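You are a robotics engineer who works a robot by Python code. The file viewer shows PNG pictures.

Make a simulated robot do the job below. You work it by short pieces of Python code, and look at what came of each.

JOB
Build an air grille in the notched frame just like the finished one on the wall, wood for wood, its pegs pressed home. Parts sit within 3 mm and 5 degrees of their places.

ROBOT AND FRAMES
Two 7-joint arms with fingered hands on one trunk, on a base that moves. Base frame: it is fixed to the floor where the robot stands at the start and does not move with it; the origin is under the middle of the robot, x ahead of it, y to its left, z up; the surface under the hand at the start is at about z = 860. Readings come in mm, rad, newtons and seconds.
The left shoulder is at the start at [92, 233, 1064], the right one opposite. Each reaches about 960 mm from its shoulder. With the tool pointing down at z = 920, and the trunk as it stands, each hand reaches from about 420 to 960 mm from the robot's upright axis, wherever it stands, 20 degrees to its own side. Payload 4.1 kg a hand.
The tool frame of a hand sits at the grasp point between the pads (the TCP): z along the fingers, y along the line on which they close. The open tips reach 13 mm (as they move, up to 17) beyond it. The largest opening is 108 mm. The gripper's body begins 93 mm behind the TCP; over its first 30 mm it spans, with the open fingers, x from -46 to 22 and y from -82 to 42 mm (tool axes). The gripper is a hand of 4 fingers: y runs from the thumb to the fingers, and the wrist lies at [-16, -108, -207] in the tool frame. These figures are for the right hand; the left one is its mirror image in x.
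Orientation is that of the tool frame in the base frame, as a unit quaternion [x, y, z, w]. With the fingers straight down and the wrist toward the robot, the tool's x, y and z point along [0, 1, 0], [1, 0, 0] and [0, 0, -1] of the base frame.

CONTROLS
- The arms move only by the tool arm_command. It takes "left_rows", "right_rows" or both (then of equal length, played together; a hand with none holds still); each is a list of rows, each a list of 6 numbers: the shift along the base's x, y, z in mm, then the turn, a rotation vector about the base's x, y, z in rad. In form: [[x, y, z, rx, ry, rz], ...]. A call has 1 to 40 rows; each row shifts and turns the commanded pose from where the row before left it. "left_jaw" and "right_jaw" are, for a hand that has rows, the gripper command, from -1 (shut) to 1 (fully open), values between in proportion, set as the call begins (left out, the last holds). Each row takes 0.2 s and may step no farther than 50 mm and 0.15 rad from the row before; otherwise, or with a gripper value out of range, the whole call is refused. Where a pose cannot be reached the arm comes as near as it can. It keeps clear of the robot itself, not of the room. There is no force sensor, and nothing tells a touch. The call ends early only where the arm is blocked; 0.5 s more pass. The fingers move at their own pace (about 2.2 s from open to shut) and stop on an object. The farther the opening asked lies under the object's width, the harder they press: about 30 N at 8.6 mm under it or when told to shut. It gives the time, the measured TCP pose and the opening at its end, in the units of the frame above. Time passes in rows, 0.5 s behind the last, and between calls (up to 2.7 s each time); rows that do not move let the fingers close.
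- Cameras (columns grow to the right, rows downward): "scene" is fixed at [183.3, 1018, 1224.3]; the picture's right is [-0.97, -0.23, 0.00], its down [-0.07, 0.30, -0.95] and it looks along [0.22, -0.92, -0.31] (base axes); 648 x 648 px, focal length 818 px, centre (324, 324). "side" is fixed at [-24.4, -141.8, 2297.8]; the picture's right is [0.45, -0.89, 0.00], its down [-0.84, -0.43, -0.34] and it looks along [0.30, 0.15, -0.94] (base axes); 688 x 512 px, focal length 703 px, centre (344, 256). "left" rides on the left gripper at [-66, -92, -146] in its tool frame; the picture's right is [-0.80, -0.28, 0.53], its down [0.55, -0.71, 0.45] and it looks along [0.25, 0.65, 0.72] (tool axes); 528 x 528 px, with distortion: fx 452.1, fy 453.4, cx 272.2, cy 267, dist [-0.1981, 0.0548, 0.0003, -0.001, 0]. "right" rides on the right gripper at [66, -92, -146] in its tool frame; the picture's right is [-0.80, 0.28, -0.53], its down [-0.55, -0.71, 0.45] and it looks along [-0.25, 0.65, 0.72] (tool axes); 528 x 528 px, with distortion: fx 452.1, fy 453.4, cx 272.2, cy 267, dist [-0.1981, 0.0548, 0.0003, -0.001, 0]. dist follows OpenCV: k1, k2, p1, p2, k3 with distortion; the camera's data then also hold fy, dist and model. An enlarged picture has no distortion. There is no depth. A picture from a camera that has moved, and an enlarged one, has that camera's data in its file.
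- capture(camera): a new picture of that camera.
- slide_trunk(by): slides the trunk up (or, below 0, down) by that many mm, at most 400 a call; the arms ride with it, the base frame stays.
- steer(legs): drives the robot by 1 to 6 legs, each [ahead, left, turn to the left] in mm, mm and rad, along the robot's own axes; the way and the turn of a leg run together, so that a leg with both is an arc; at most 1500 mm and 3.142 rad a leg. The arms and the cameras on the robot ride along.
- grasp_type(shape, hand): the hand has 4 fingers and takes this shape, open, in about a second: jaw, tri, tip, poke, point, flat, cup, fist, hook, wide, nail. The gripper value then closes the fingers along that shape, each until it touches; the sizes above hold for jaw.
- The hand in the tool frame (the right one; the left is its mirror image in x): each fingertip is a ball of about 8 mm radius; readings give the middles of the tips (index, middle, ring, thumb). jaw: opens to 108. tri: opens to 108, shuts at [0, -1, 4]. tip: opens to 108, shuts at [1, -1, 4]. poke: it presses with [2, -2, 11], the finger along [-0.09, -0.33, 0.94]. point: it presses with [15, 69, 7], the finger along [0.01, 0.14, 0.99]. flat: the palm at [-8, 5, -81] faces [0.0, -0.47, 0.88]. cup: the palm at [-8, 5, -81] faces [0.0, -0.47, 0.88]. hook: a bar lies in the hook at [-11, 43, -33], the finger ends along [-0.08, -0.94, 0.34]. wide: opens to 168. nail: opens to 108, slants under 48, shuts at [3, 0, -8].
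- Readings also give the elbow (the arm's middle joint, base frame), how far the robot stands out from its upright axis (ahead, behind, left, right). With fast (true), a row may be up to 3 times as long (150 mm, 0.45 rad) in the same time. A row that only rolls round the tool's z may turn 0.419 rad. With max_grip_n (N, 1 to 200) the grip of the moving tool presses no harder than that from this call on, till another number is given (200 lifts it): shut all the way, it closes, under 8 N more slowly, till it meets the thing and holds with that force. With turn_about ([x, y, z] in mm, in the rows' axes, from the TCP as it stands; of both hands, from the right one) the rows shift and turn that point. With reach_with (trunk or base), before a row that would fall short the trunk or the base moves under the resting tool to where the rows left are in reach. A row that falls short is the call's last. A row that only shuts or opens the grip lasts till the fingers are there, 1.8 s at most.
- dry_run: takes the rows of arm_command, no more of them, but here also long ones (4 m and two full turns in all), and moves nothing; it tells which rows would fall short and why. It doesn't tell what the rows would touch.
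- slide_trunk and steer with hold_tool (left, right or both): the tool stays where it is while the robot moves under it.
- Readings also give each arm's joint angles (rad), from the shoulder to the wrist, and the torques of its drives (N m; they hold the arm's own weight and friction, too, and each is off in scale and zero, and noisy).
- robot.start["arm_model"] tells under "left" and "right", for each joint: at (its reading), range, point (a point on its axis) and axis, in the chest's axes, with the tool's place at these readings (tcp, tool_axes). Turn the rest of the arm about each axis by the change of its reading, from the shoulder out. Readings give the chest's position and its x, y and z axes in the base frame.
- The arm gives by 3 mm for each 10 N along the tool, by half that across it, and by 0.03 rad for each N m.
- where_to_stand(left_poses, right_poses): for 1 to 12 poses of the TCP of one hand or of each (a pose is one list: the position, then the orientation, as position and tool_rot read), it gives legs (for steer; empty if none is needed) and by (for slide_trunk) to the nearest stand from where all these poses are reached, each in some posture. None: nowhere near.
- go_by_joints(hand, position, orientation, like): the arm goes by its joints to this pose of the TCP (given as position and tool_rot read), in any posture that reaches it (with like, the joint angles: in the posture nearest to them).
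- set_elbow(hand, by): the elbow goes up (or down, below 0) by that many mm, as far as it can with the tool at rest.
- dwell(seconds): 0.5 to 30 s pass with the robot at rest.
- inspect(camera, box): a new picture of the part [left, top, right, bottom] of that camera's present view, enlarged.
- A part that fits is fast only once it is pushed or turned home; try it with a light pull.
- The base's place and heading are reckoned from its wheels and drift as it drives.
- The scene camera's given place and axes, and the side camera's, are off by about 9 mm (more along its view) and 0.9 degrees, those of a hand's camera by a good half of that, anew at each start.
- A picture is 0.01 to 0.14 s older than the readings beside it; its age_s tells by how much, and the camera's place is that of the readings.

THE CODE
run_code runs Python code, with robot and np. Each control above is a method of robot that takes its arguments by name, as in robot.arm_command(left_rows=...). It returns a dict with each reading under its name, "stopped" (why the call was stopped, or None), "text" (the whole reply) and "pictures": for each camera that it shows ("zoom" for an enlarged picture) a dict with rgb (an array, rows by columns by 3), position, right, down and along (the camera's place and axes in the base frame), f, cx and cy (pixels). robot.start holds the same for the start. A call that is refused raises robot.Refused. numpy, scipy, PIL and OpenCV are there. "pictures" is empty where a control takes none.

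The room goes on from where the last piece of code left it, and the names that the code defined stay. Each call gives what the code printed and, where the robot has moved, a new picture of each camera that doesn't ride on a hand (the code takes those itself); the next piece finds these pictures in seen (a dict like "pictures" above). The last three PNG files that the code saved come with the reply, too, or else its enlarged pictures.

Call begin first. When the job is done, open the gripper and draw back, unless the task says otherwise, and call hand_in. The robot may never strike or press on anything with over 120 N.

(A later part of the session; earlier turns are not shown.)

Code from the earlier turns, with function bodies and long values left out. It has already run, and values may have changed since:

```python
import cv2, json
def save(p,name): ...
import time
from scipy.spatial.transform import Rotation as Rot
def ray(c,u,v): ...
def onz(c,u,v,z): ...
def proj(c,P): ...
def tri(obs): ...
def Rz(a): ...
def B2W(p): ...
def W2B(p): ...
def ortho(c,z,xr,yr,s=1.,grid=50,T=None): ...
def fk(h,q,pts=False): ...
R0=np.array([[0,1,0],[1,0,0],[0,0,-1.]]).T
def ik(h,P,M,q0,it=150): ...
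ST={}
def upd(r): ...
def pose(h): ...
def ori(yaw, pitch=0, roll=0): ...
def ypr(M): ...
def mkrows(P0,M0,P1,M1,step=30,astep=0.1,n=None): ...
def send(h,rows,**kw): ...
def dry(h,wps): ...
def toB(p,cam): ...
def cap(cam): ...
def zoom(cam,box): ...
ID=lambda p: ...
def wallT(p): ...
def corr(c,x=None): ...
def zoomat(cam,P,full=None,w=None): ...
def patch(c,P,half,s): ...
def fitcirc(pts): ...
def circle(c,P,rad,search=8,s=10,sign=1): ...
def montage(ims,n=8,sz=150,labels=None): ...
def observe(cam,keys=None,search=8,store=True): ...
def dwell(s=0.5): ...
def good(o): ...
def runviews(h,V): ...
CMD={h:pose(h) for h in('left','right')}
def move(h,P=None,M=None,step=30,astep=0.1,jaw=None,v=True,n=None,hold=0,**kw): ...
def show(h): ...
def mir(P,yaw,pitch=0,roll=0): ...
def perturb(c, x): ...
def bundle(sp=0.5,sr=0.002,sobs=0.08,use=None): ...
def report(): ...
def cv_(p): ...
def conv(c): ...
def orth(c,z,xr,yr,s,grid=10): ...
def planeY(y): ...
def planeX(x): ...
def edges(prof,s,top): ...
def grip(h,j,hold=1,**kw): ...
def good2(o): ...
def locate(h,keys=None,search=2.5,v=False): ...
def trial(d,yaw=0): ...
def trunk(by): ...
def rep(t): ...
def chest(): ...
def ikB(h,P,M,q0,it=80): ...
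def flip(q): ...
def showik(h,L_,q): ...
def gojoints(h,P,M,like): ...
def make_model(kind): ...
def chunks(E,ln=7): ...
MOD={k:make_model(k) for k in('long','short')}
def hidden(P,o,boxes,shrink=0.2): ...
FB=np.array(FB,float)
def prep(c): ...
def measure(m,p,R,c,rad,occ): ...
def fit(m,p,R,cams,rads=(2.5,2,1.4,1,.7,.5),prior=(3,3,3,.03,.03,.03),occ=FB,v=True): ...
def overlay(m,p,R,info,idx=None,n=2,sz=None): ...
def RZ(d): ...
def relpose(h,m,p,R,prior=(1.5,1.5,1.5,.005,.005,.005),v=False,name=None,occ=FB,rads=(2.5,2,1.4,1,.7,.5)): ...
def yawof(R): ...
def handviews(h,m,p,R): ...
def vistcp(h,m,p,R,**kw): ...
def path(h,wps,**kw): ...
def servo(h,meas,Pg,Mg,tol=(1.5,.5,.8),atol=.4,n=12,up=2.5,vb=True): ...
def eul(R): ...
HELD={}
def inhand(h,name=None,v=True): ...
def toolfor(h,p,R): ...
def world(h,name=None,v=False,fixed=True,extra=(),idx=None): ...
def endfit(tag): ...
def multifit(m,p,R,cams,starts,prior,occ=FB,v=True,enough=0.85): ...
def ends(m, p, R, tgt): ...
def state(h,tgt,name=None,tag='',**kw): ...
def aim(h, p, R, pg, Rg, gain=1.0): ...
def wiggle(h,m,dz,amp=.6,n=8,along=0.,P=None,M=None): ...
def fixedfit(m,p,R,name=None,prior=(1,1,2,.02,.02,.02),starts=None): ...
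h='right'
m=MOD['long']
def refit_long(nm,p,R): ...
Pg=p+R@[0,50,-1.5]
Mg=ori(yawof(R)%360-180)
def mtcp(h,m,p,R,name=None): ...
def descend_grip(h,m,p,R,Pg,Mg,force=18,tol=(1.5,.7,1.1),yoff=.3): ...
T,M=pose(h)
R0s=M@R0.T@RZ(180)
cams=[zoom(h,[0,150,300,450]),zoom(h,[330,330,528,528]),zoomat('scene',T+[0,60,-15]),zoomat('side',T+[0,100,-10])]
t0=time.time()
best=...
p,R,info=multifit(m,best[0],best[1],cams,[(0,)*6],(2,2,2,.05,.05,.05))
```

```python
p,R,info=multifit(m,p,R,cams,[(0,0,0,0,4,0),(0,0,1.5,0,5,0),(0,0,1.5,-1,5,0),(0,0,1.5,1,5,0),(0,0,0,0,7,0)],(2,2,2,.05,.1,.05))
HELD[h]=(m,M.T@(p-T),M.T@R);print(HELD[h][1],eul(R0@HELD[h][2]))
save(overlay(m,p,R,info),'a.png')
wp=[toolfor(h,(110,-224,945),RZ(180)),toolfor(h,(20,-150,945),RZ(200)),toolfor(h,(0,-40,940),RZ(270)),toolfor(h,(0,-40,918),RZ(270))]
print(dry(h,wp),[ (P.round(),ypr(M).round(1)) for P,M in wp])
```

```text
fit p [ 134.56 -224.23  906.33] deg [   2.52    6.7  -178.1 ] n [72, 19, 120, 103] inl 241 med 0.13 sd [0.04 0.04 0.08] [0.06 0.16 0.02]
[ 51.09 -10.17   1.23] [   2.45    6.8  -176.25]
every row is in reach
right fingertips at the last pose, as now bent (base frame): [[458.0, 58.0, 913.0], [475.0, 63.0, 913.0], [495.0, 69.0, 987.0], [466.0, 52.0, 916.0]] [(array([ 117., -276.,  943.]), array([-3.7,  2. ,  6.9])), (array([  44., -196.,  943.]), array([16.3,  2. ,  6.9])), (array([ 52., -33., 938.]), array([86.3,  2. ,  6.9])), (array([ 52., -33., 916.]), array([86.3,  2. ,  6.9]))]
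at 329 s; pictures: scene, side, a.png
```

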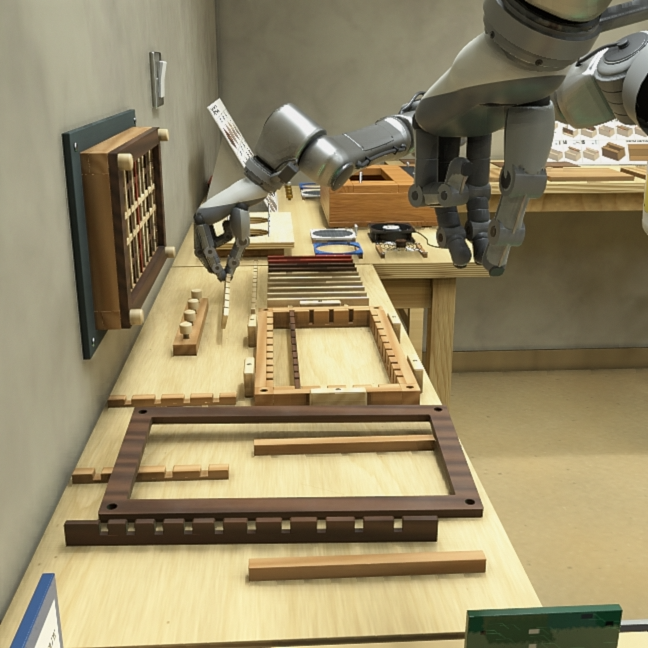

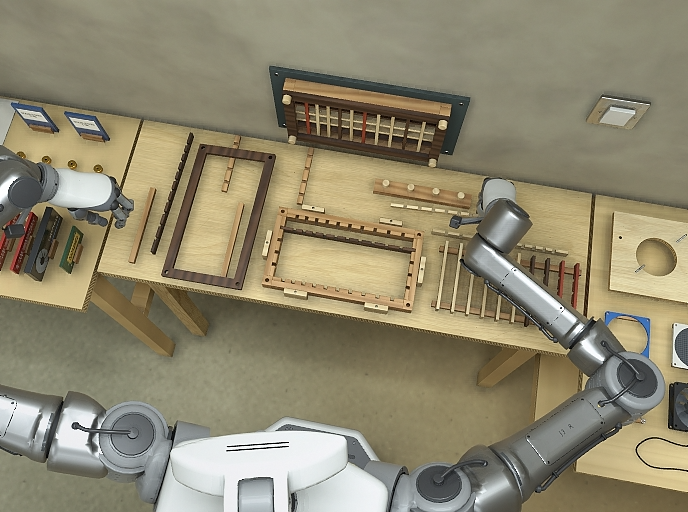

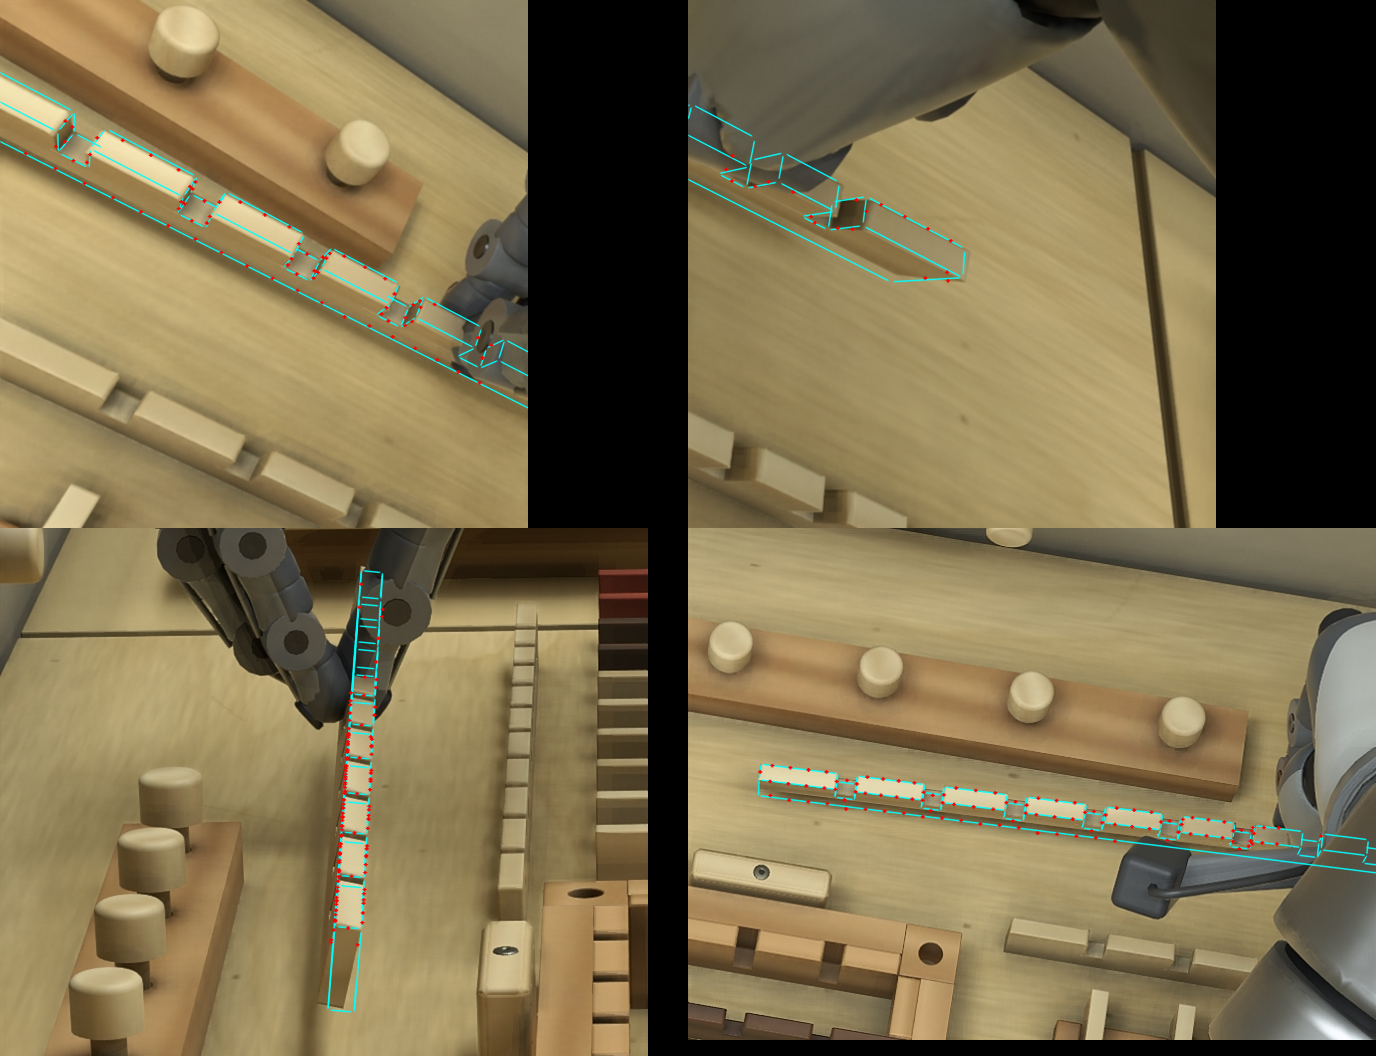

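```python
def polish(m,p,R,cams,starts,prior=(2,2,2,.05,.1,.05),occ=FB):
    best=fit(m,p,R,cams,prior=prior,occ=occ,v=False,rads=(.7,.5))
    for d in starts:
        d=np.array(d,float);o=fit(m,best[0]+best[1]@d[:3],best[1]@Rot.from_euler('xyz',d[3:],degrees=True).as_matrix(),cams,prior=prior,occ=occ,v=False,rads=(1.3,1,.7,.5))
        if o[2]['inl']>best[2]['inl']: best=o
    return best
p,R,info=polish(m,p,R,cams,[(0,0,0,0,5,0),(0,0,1,0,5,0),(0,0,1,0,3,0),(0,0,1.5,0,0,0),(0,0,0,0,2,0),(0,0,0,.5,0,0)]);print(p,eul(R),info['n'],info['inl'],info['med'])
HELD[h]=(m,M.T@(p-T),M.T@R);print(HELD[h][1],eul(R0@HELD[h][2]))
save(overlay(m,p,R,info),'a.png')
```

```text
[ 134.55 -224.22  906.35] [   2.53    6.71 -178.11] [72, 19, 120, 104] 241 0.13304200566326607
[ 51.1  -10.18   1.21] [   2.47    6.8  -176.25]
at 329 s; pictures: a.png
```

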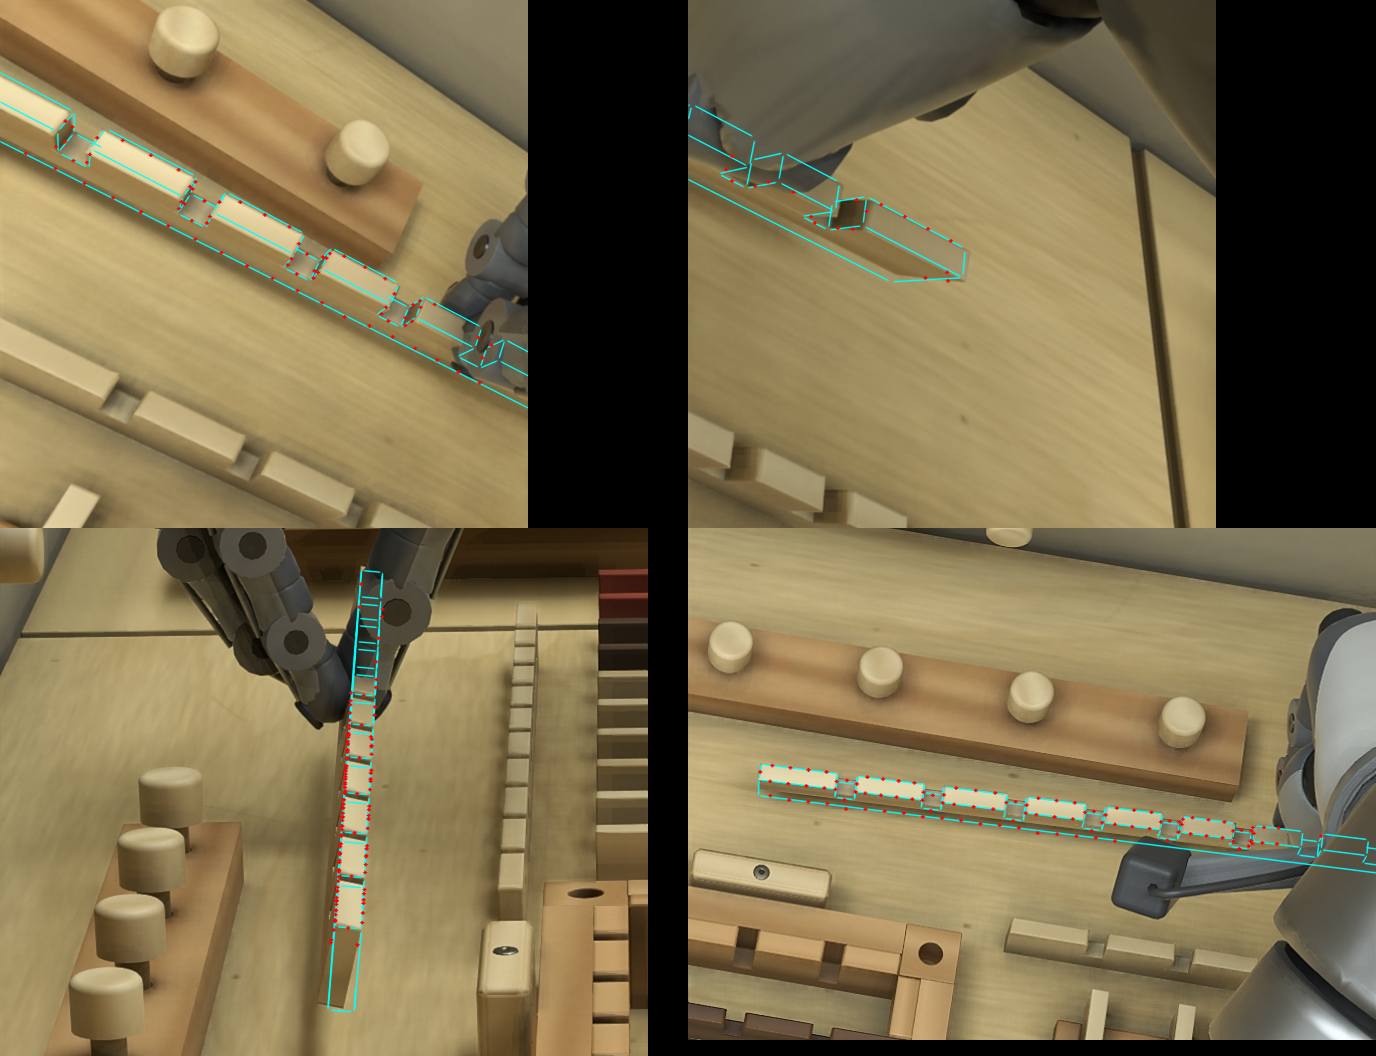

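```python
dwell(1)
T,M=pose(h);p=T+M@HELD[h][1];R=M@HELD[h][2]
cams=[zoom(h,[0,170,280,450]),zoom(h,[350,370,500,520]),zoomat('scene',T+[0,60,-15]),zoomat('side',T+[0,100,-10])]
for ro in(0,5,9,13):
    o=fit(m,p,R@Rot.from_euler('y',ro,degrees=True).as_matrix(),cams,prior=(2,2,2,.05,.05,.05),rads=(1.5,1,.7,.5))
save(np.hstack([cams[0]['rgb'],cams[1]['rgb'],cams[2]['rgb'][120:]]),'a.png');print(ST[h+'_fingertips'],ST[h+'_finger_gap'])
```

```text
fit p [ 133.79 -224.22  905.57] xyz deg [   3.32    8.33 -177.32] n [54, 22, 83, 68] inl 117 med 0.24 sd [0.06 0.05 0.12] [0.09 0.27 0.04]
fit p [ 134.04 -224.04  906.68] xyz deg [   3.     13.7  -177.24] n [34, 30, 70, 55] inl 90 med 0.27 sd [0.06 0.06 0.11] [0.08 0.27 0.04]
fit p [ 134.14 -224.05  906.66] xyz deg [   2.98   14.5  -177.27] n [34, 30, 71, 53] inl 78 med 0.29 sd [0.07 0.06 0.12] [0.08 0.29 0.04]
fit p [ 133.83 -224.06  906.83] xyz deg [   3.     20.86 -177.16] n [26, 19, 71, 47] inl 77 med 0.26 sd [0.06 0.06 0.12] [0.1  0.36 0.04]
[[9.1, 0.7, 4.5], [-10.1, 2.4, 3.4], [-27.2, -4.4, -70.8], [1.7, -6.2, 1.2]] 0.1
at 330 s; pictures: scene, side, a.png
```

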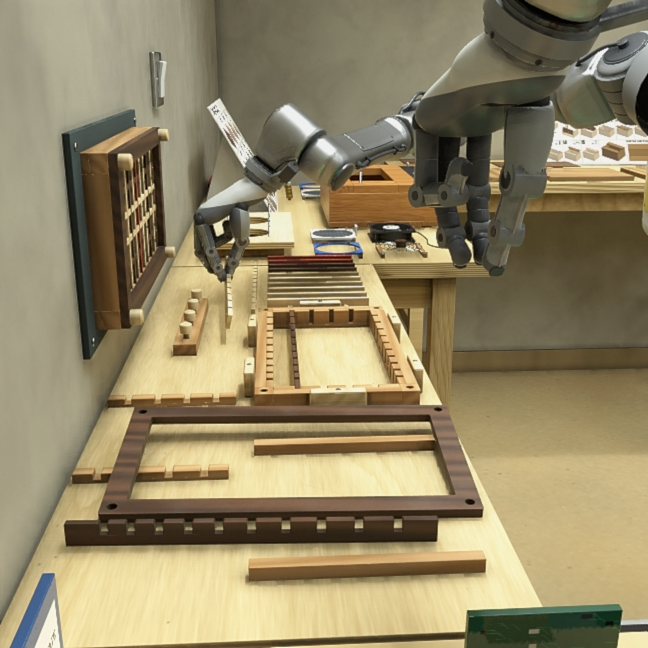

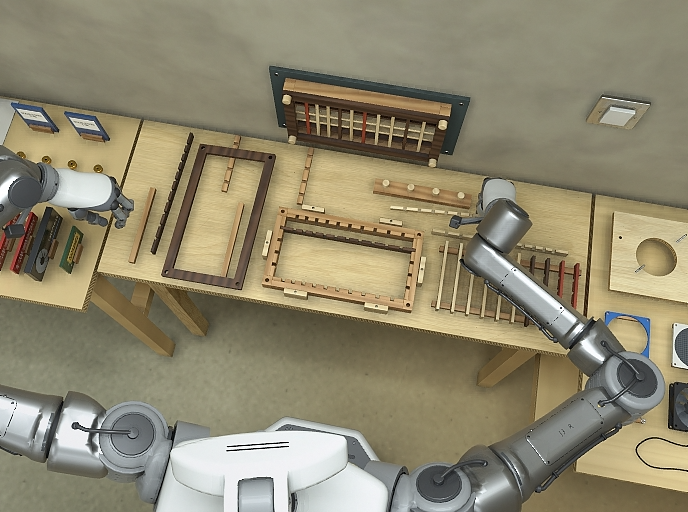

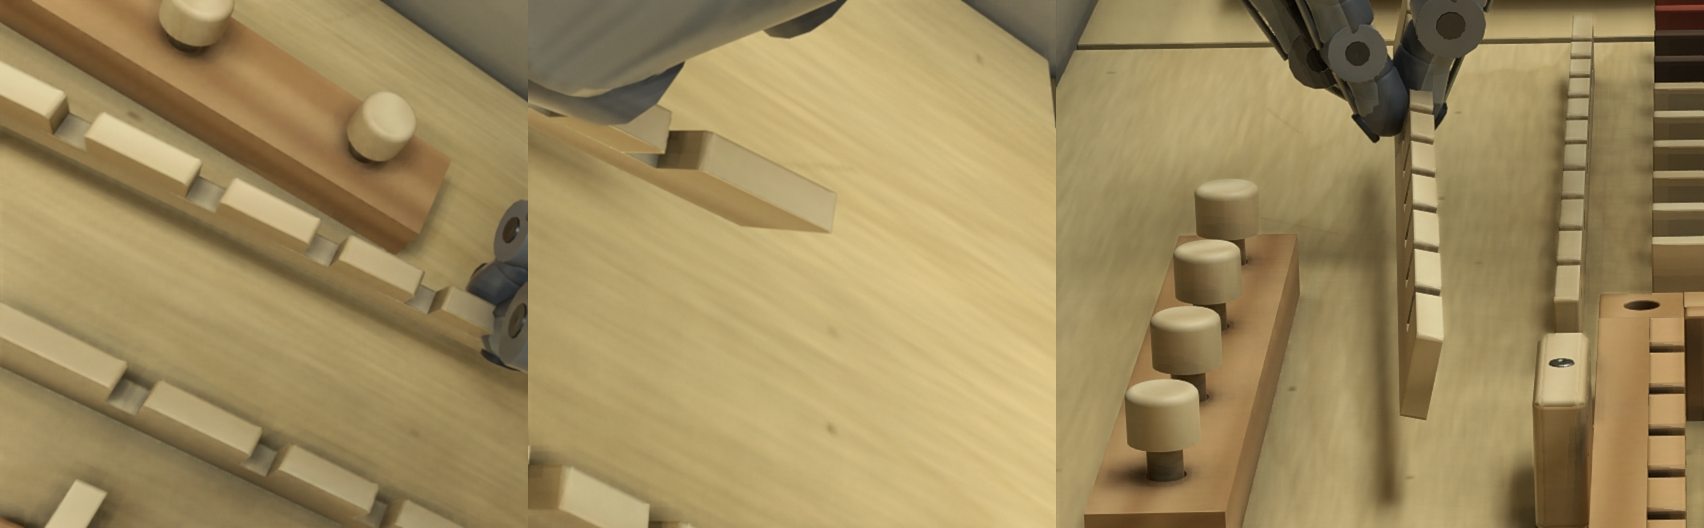

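```python
def gsearch(m,p,R,cams,sig,pivot=None,occ=FB,N=2500,iters=7,seed=0):
    rng=np.random.default_rng(seed);pivot=np.zeros(3) if pivot is None else np.array(pivot,float);D=[]
    for c in cams:
        prep(c);cc=corr(c)
        if 'dx' in c: cc=perturb(cc,c['dx'])
        ch=m['ch'];mid=ch.mean(1);ok=~hidden(mid,R.T@(cc['position']-p),m['boxes']);Wm=mid@R.T+p
        if occ is not None: ok&=~hidden(Wm,cc['position'],occ)
        q=Wm-cc['position'];ok&=q@cc['along']>.68*np.linalg.norm(q,axis=1)
        a=proj(cc,ch[:,0]@R.T+p);b=proj(cc,ch[:,1]@R.T+p);t=b-a;l=np.linalg.norm(t,axis=1);Hh,W=c['rgb'].shape[:2];u=(a+b)/2
        ok&=(l>2)&(u[:,0]>-30)&(u[:,0]<W+30)&(u[:,1]>-30)&(u[:,1]<Hh+30)
        if ok.sum()<3: continue
        g=c['_g'];gx=cv2.Sobel(g,cv2.CV_32F,1,0)/8;gy=cv2.Sobel(g,cv2.CV_32F,0,1)/8
        sc=cc['f']/np.median(q[ok]@cc['along']);maps=[]
        for k in range(12):
            an=np.pi*k/12;gn=np.linalg.norm(gx*np.cos(an)+gy*np.sin(an),axis=2);gt=np.linalg.norm(-gx*np.sin(an)+gy*np.cos(an),axis=2)
            maps.append(np.clip((gn-1.5*gt-.008)/.03,0,1)*(1-cv2.erode(c['_grey'],np.ones((3,3)))))
        an=np.arctan2(t[ok,0],-t[ok,1])%np.pi
        D.append((cc,mid[ok]-pivot,np.round(an/np.pi*12).astype(int)%12,maps,sc))
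    g0=p+R@pivot;sig=np.array(sig,float);X=rng.normal(size=(N*3,6))*sig
    for it,bl in enumerate(np.geomspace(.9,.25,iters)):
        Rs=R@Rot.from_euler('xyz',X[:,3:],degrees=True).as_matrix();G=g0+X[:,:3]@R.T;s=np.zeros(len(X))
        for cc,pts,ks,maps,sc in D:
            mp=np.array([cv2.GaussianBlur(a,(0,0),max(.8,bl*sc))*max(.8,bl*sc) for a in maps])
            P=np.einsum('nij,kj->nki',Rs,pts)+G[:,None];uv=proj(cc,P.reshape(-1,3)).reshape(len(X),-1,2)
            i=np.clip(np.round(uv[...,0]).astype(int),0,mp.shape[2]-1);j=np.clip(np.round(uv[...,1]).astype(int),0,mp.shape[1]-1)
            s+=np.minimum(mp[ks[None],j,i],1).sum(1)
        o=np.argsort(-s);E=X[o[:max(20,N//25)]];bestx=X[o[0]]
        Cv=np.cov(E.T)*.12+np.diag((sig*.01)**2)
        X=np.r_[E,E[rng.integers(len(E),size=N)]+rng.multivariate_normal(np.zeros(6),Cv,N)]
    R1=R@Rot.from_euler('xyz',bestx[3:],degrees=True).as_matrix();p1=g0+R@bestx[:3]-R1@pivot
    return fit(m,p1,R1,cams,prior=(2,2,2,.05,.05,.05),occ=occ,v=False,rads=(1.2,.9,.7,.5))
t0=time.time()
p,R,info=gsearch(m,p,R@Rot.from_euler('y',4,degrees=True).as_matrix(),cams,(2,1.5,2,1.5,4,2),pivot=(0,50,-5));print(time.time()-t0,p,eul(R),info['n'],info['inl'],info['med'])
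HELD[h]=(m,M.T@(p-T),M.T@R);print(HELD[h][1],eul(R0@HELD[h][2]))
save(overlay(m,p,R,info),'a.png')
```

```text
14.544584274291992 [ 132.99 -224.35  905.65] [   2.22   13.37 -176.27] [64, 22, 104, 97] 195 0.15667635842562438
[ 50.84 -11.53   1.72] [   1.96   13.34 -174.63]
at 330 s; pictures: a.png
```

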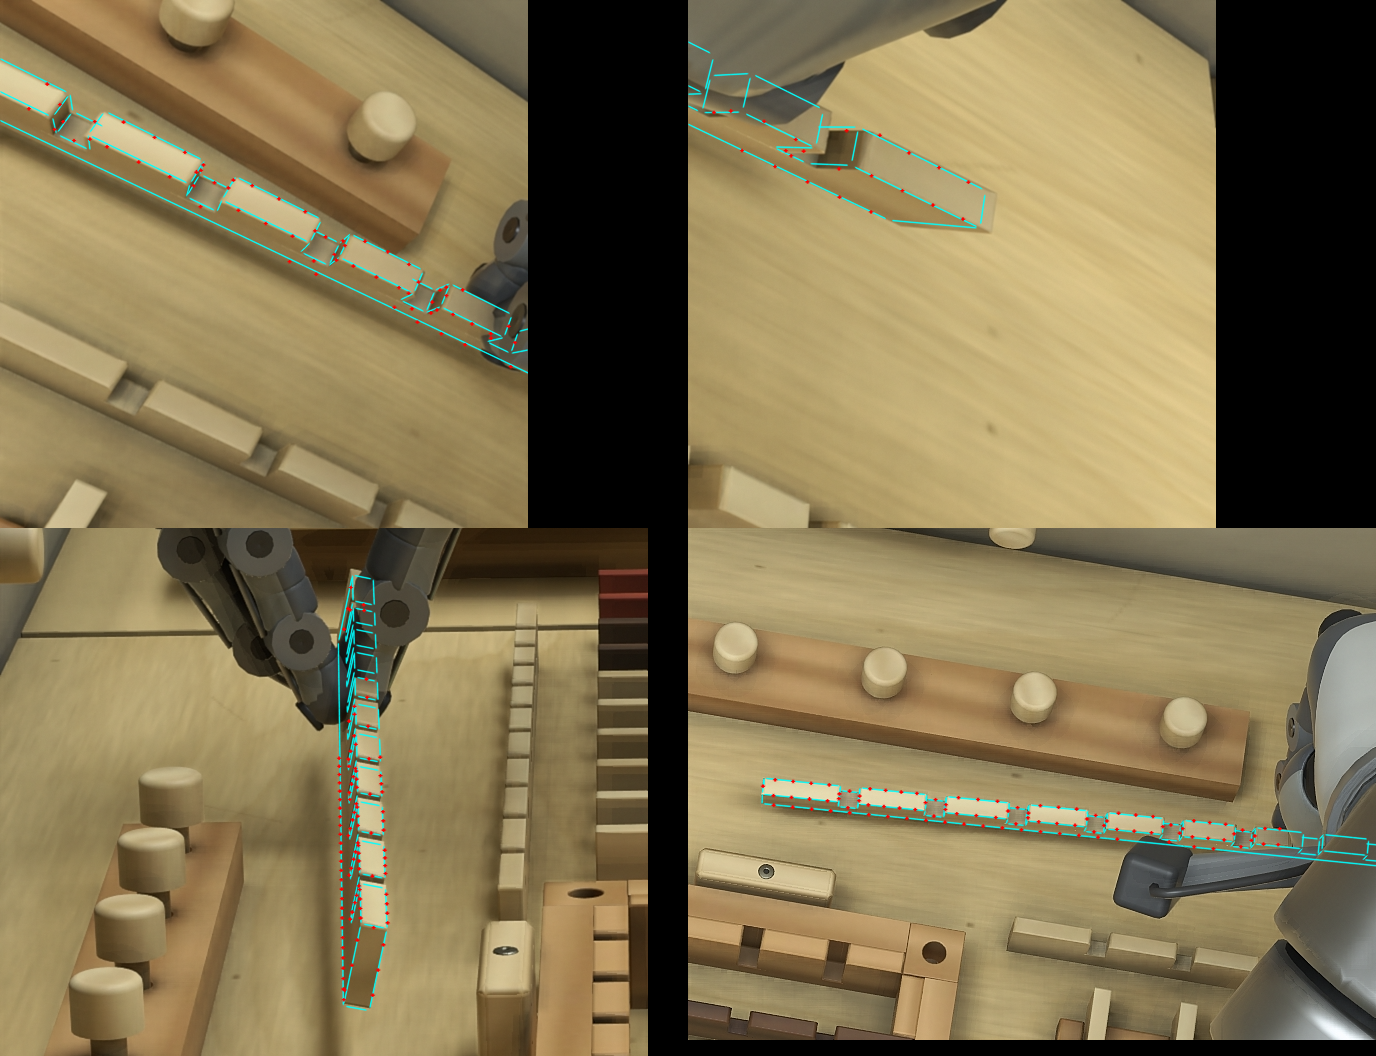

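```python
P,M=aim(h,p,R,(129,-226,879.4+5),RZ(180))
path(h,[(P,M,7)],max_grip_n=9,right_jaw=-1.);show(h)
def gmeasure(h,sig=(2,1.5,2,1.5,4,2),piv=(0,0,-5),name='a.png'):
    m,rp,rR=HELD[h];T,M=pose(h);p=T+M@rp;R=M@rR
    cams=handviews(h,m,p,R)+[c for c in [zoomat('scene',p+[0,0,-10],w=120),zoomat('side',p+R@[0,-60,-10])] if c]
    p,R,info=gsearch(m,p,R,cams,sig,pivot=piv,N=1500);print(p,eul(R),info['n'],info['inl'],info['med'])
    HELD[h]=(m,M.T@(p-T),M.T@R);print('  in hand',HELD[h][1],eul(R0@HELD[h][2]),ST[h+'_fingertips'])
    save(overlay(m,p,R,info),name);return p,R
p,R=gmeasure(h,piv=(0,50,-5))
```

```text
right P [ 136.5 -278.7  885. ] err [ 1.4 -0.5  1.1] ypr [-5.46  0.83 13.88] gap 0.1 q [ 0.99  1.01 -1.06  1.76  1.   -1.28  1.06] elb [-204. -493. 1120.]
[ 128.84 -227.    885.34] [   1.43   -1.95 -179.94] [60, 122, 134] 190 0.19020369080573057
  in hand [ 50.77 -12.07   3.39] [   3.6    11.79 -174.39] [[9.1, 0.7, 4.5], [-8.5, 2.9, 3.1], [-27.2, -4.4, -70.8], [1.3, -6.0, 3.2]]
at 332 s; pictures: scene, side, a.png
```

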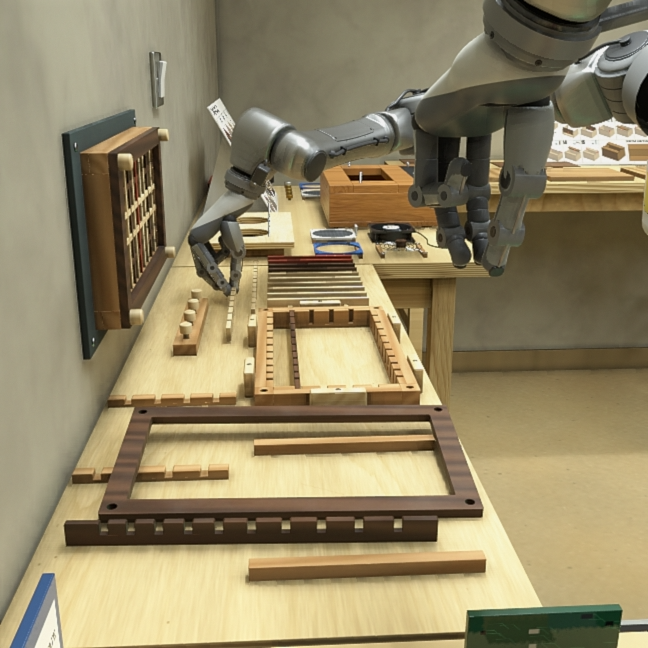

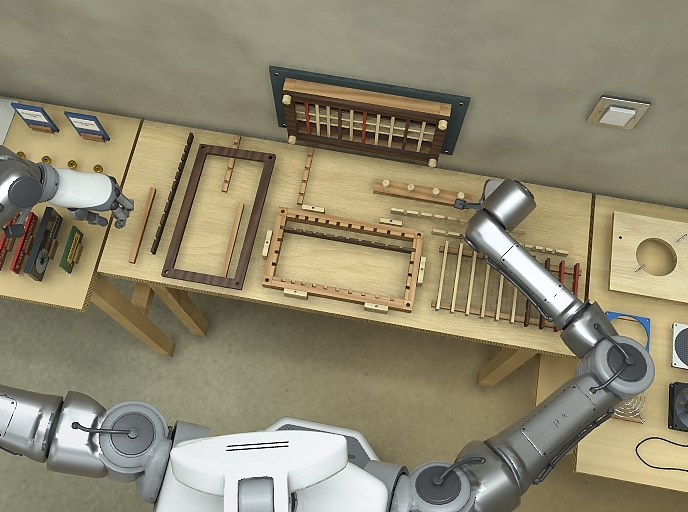

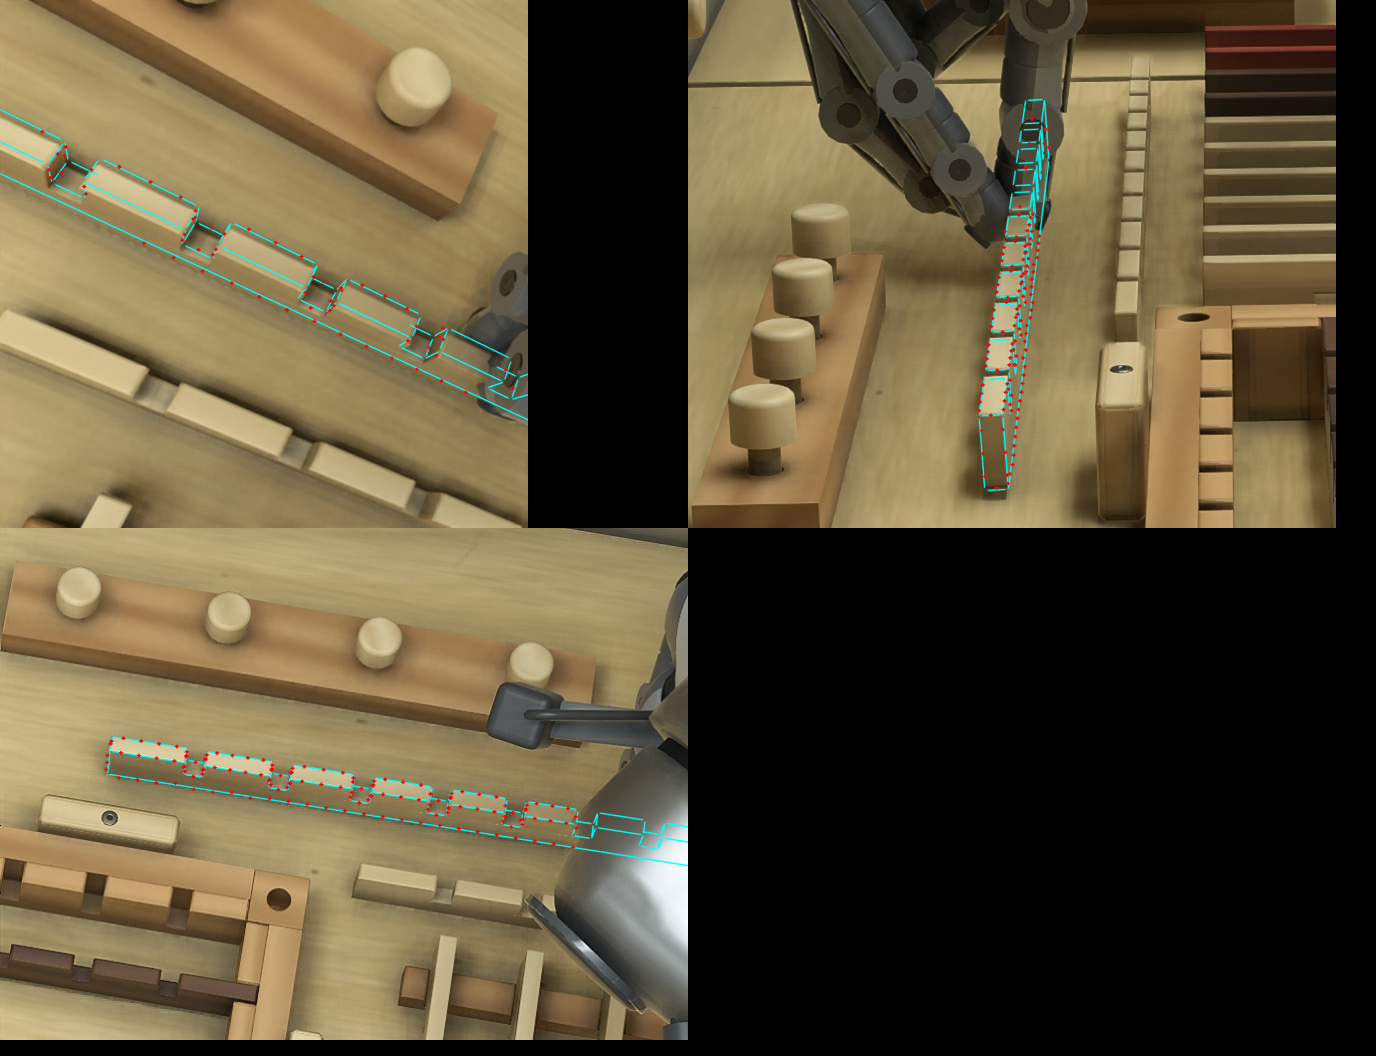

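```python
P,M=aim(h,p,R,(129,-227,879.0),RZ(180))
path(h,[(P,M,6)])
print(grip(h,-0.86,hold=4),ST[h+'_fingertips'])
def look(P,names=('a.png',),w=None):
    ims=[zoomat('scene',P,w=w)['rgb'][60:588],cap(h)['rgb']]
    save(np.hstack(ims),names[0])
look(pose(h)[0]+[0,50,0])
cams=[zoomat('scene',p+[0,0,-10],w=120),zoomat('side',p+R@[0,-60,-10])]
p,R,info=gsearch(m,np.array([128,-227,879.5]),RZ(180),cams,(2,1.5,.7,.5,5,1),pivot=(0,0,-20),N=1200);print(p,eul(R),info['n'],info['inl'],info['med'])
T,M=pose(h);print(M.T@(p+R@[0,50,-3]-T))
```

```text
7.1 [[9.2, 12.0, 5.3], [-9.4, 11.0, 3.2], [-26.6, -8.3, -59.8], [-0.3, -14.3, 3.5]]
[ 120.5  -228.03  879.21] [  -0.07    8.05 -179.81] [94, 88] 129 0.09608821311795918
[ -0.31 -13.99   4.81]
at 335 s; pictures: scene, side, a.png
```

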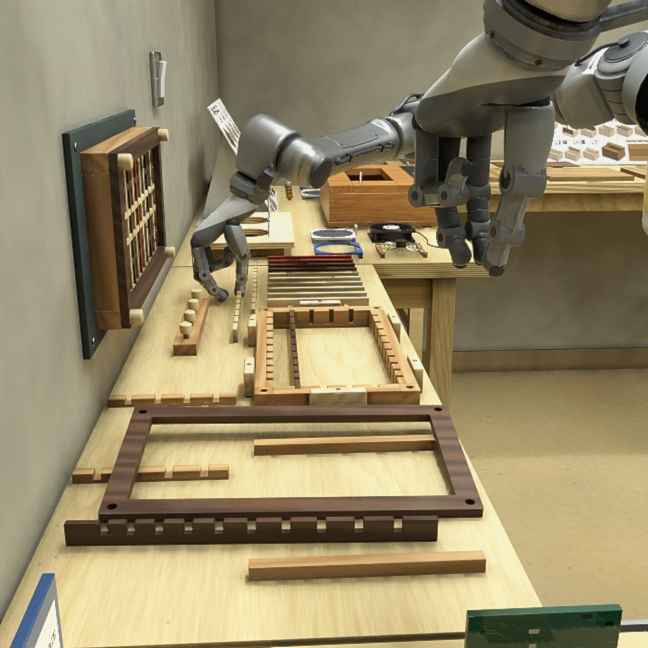

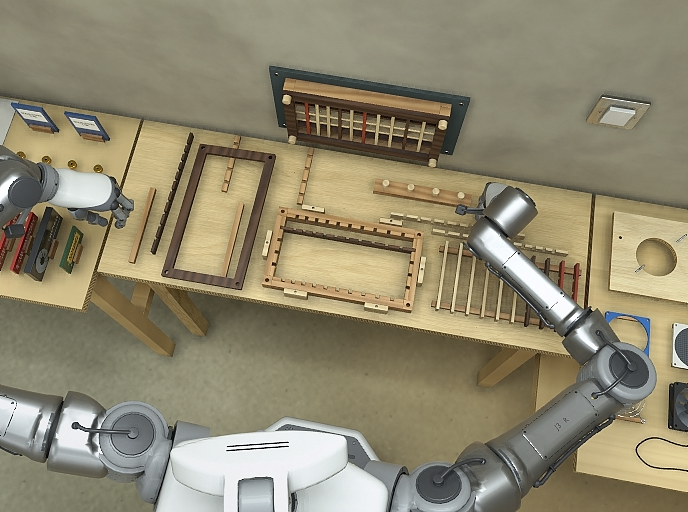

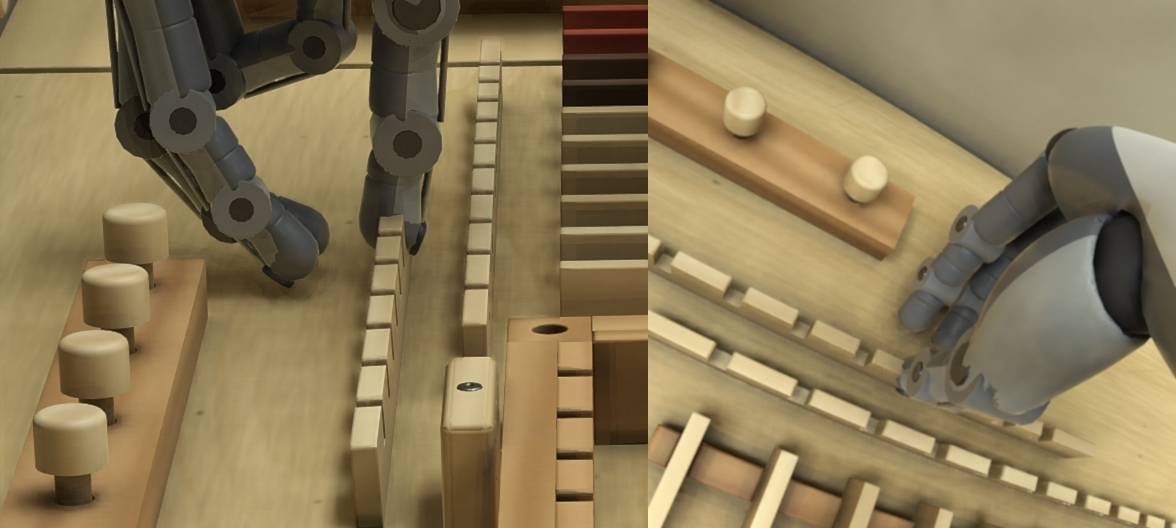

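```python
print(ST['right_joint angles'],HELD[h][1],eul(R0@HELD[h][2]))
wp=[toolfor(h,(120,-227,950),RZ(180)),toolfor(h,(-10,-150,950),RZ(200)),toolfor(h,(-40,-50,950),RZ(270)),toolfor(h,(-40,-20,950),RZ(315)),toolfor(h,(-20,0,950),RZ(360)),toolfor(h,(14,0,910),RZ(360)),toolfor(h,(14,0,890),RZ(360))]
showik(h,[(P.round(),M) for P,M in wp],ST['right_joint angles'])
print(dry(h,wp))
showik(h,[((-40,-50,950),ori(90)),((-40,-50,950),ori(135)),((-14,-13,950),ori(180)),((-14,-13,890),ori(180))],ST['right_joint angles'])
```

```text
[0.956, 1.021, -1.051, 1.777, 0.962, -1.23, 1.075] [ 50.77 -12.07   3.39] [   3.6    11.79 -174.39]
right [ 128. -279.  949.] [-5.  2. 12.] mg 0.67  [ 1.21  1.15 -1.25  1.84  1.15 -1.18  1.14] elb [-207. -509. 1198.] wr [  63. -299. 1173.]
right [  15. -196.  949.] [15.  2. 12.] mg 0.28  [ 1.19  1.21 -1.27  2.24  1.09 -1.17  1.13] elb [-224. -524. 1203.] wr [ -39. -237. 1173.]
right [ 12. -42. 949.] [85.  2. 12.] mg 0.56  [ 1.33  0.83 -1.23  1.95  1.6  -1.13 -0.12] elb [-129. -410. 1186.] wr [  32. -107. 1173.]
right [ -9.  22. 949.] [130.   2.  12.] mg 0.67  [ 1.43  0.6  -1.23  1.75  1.89 -1.33 -0.88] elb [ -93. -321. 1192.] wr [  51.  -10. 1173.]
right [-28.  52. 949.] [175.   2.  12.] mg 0.49  [ 1.59  0.44 -1.37  1.63  2.06 -1.52 -1.58] elb [ -81. -246. 1230.] wr [  37.   72. 1173.]
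right [  6.  52. 909.] [175.   2.  12.] mg 0.47  [ 1.53  0.38 -1.39  1.48  2.   -1.53 -1.69] elb [ -80. -229. 1201.] wr [  71.   72. 1133.]
right [  6.  52. 889.] [175.   2.  12.] mg 0.49  [ 1.5   0.36 -1.41  1.46  1.97 -1.52 -1.7 ] elb [ -81. -228. 1188.] wr [  71.   72. 1113.]
every row is in reach
right fingertips at the last pose, as now bent (base frame): [[390.0, 117.0, 880.0], [388.0, 134.0, 880.0], [388.0, 156.0, 946.0], [413.0, 131.0, 886.0]]
right (-40, -50, 950) [90.  0.  0.] mg 0.33  [ 1.12  0.95 -1.07  2.18  1.56 -1.01 -0.2 ] elb [-174. -467. 1143.] wr [ -24. -158. 1157.]
right (-40, -50, 950) [135.   0.   0.] mg 0.63  [ 1.24  0.79 -1.07  1.87  2.04 -1.38 -1.1 ] elb [-131. -408. 1156.] wr [  48. -115. 1157.]
right (-14, -13, 950) [180.   0.   0.] mg 0.32  [ 1.53  0.52 -1.35  1.51  2.22 -1.69 -1.86] elb [ -85. -283. 1218.] wr [  94.    3. 1157.]
right (-14, -13, 890) [180.   0.   0.] mg 0.36  [ 1.44  0.48 -1.38  1.48  2.13 -1.65 -1.9 ] elb [ -85. -277. 1180.] wr [  94.    3. 1097.]
at 335 s; pictures: scene, side
```

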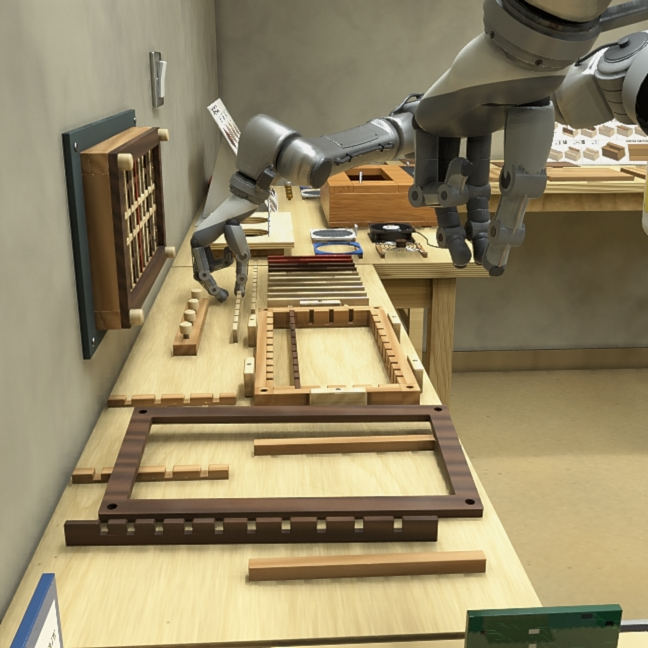

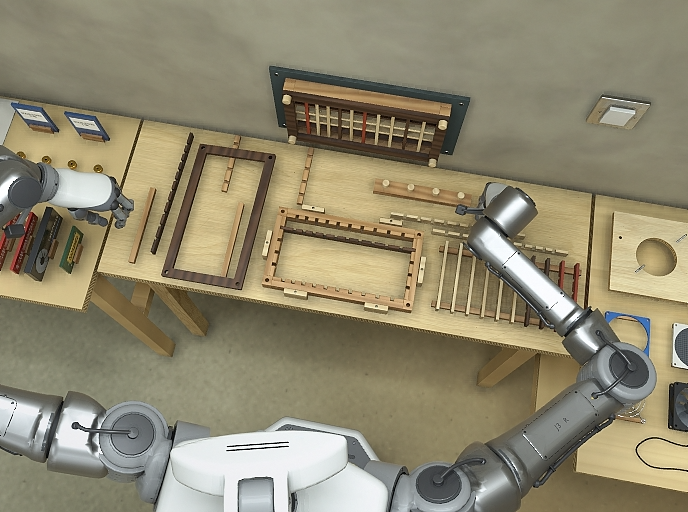

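```python
print(grip(h,-1,hold=3,max_grip_n=6),ST[h+'_fingertips'])
path(h,[(CMD[h][0]+[0,0,20],None,6)])
HELD[h]=(m,np.array([50.8,-11,3.]),R0.T@Rot.from_euler('xyz',[2.5,16,-176],degrees=True).as_matrix())
p,R=gmeasure(h,sig=(2,1.5,2,2,6,3),piv=(0,50,-5))
```

```text
0.0 [[8.7, 1.6, 3.4], [-9.0, 3.8, 3.4], [-27.4, -6.9, -66.2], [1.9, -4.7, 3.3]]
[ 130.97 -227.79  896.22] [  0.64   0.48 178.63] [20, 92, 143] 195 0.08146329571958369
  in hand [51.7  -8.92  3.36] [   3.88   12.03 -176.03] [[9.8, 3.2, 4.0], [-8.7, 4.6, 3.5], [-27.4, -3.6, -70.7], [1.9, -4.7, 3.3]]
at 338 s; pictures: scene, side, a.png
```

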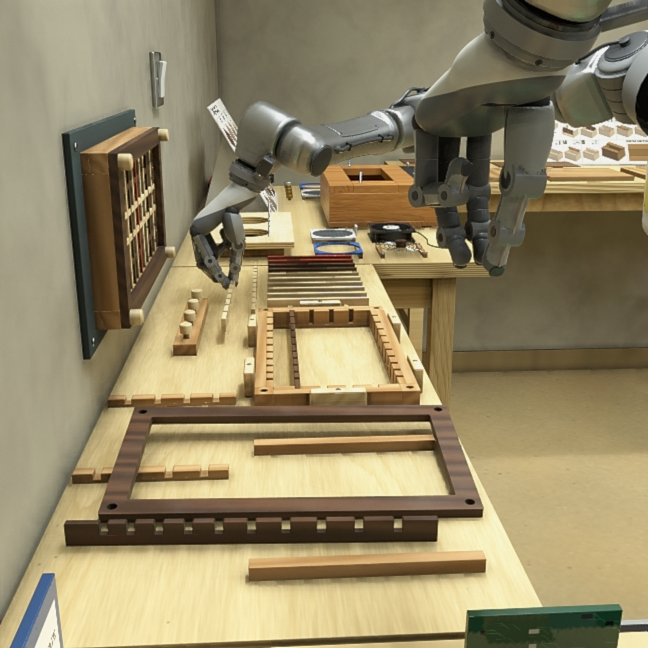

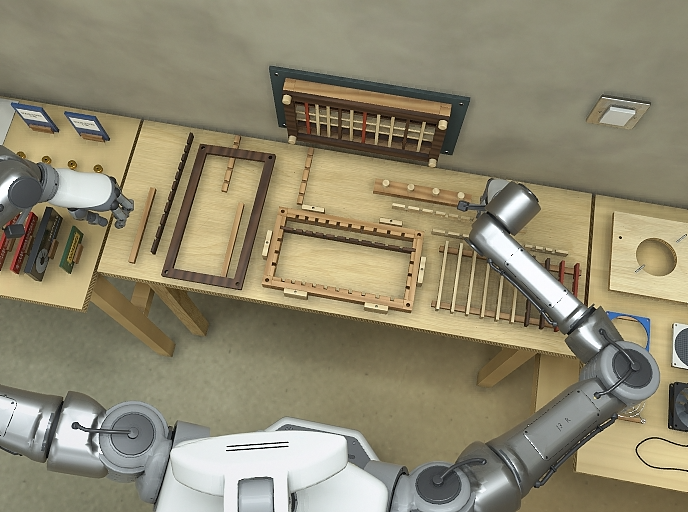

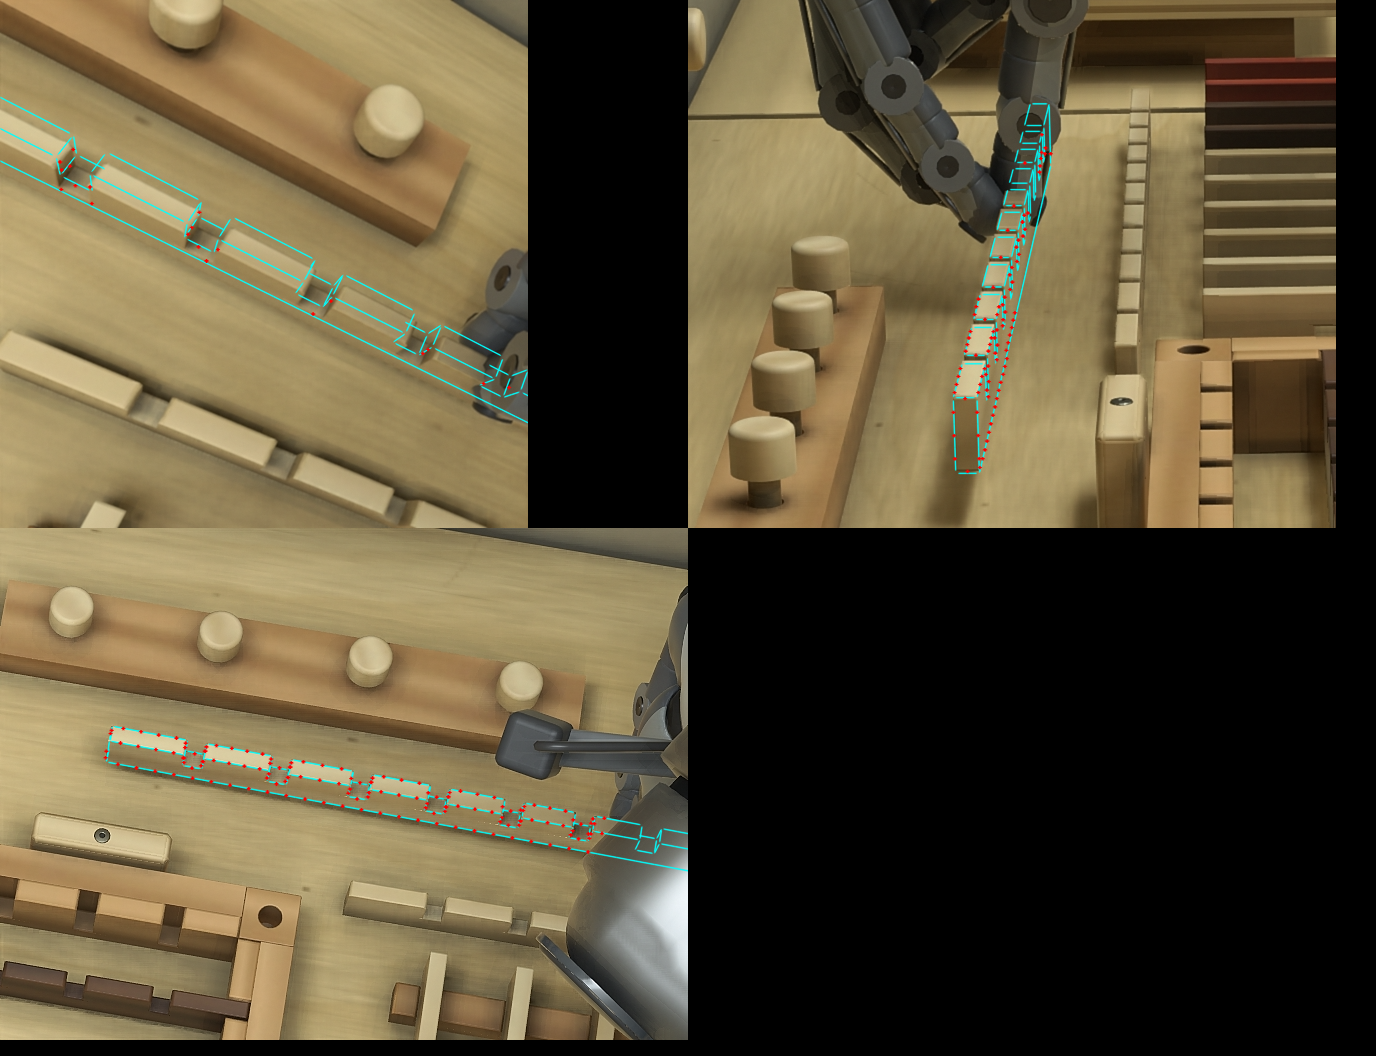

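```python
move('left',(-140,470,1220),ori(-60),v=False)
wp=[toolfor(h,(125,-227,945),RZ(180)),toolfor(h,(-10,-150,945),RZ(200)),toolfor(h,(-40,-50,945),RZ(270)),toolfor(h,(-40,-20,945),RZ(315)),toolfor(h,(-20,0,945),RZ(360))]
for P,M in wp: move(h,P,M,step=15,astep=.06,v=False)
show(h);print(ST[h+'_fingertips']);save(cap(h),'a.png')
```

```text
right P [-26.   50.8 942.7] err [-0.1 -1.5 -0.9] ypr [175.69   3.06  12.  ] gap 0.0 q [ 1.38  0.39 -1.12  1.65  1.86 -1.75 -1.5 ] elb [ -88. -248. 1154.]
[[9.2, 2.5, 3.8], [-9.5, 2.7, 2.7], [-27.4, -3.6, -70.7], [2.1, -5.0, 2.6]]
at 356 s; pictures: scene, side, a.png
```

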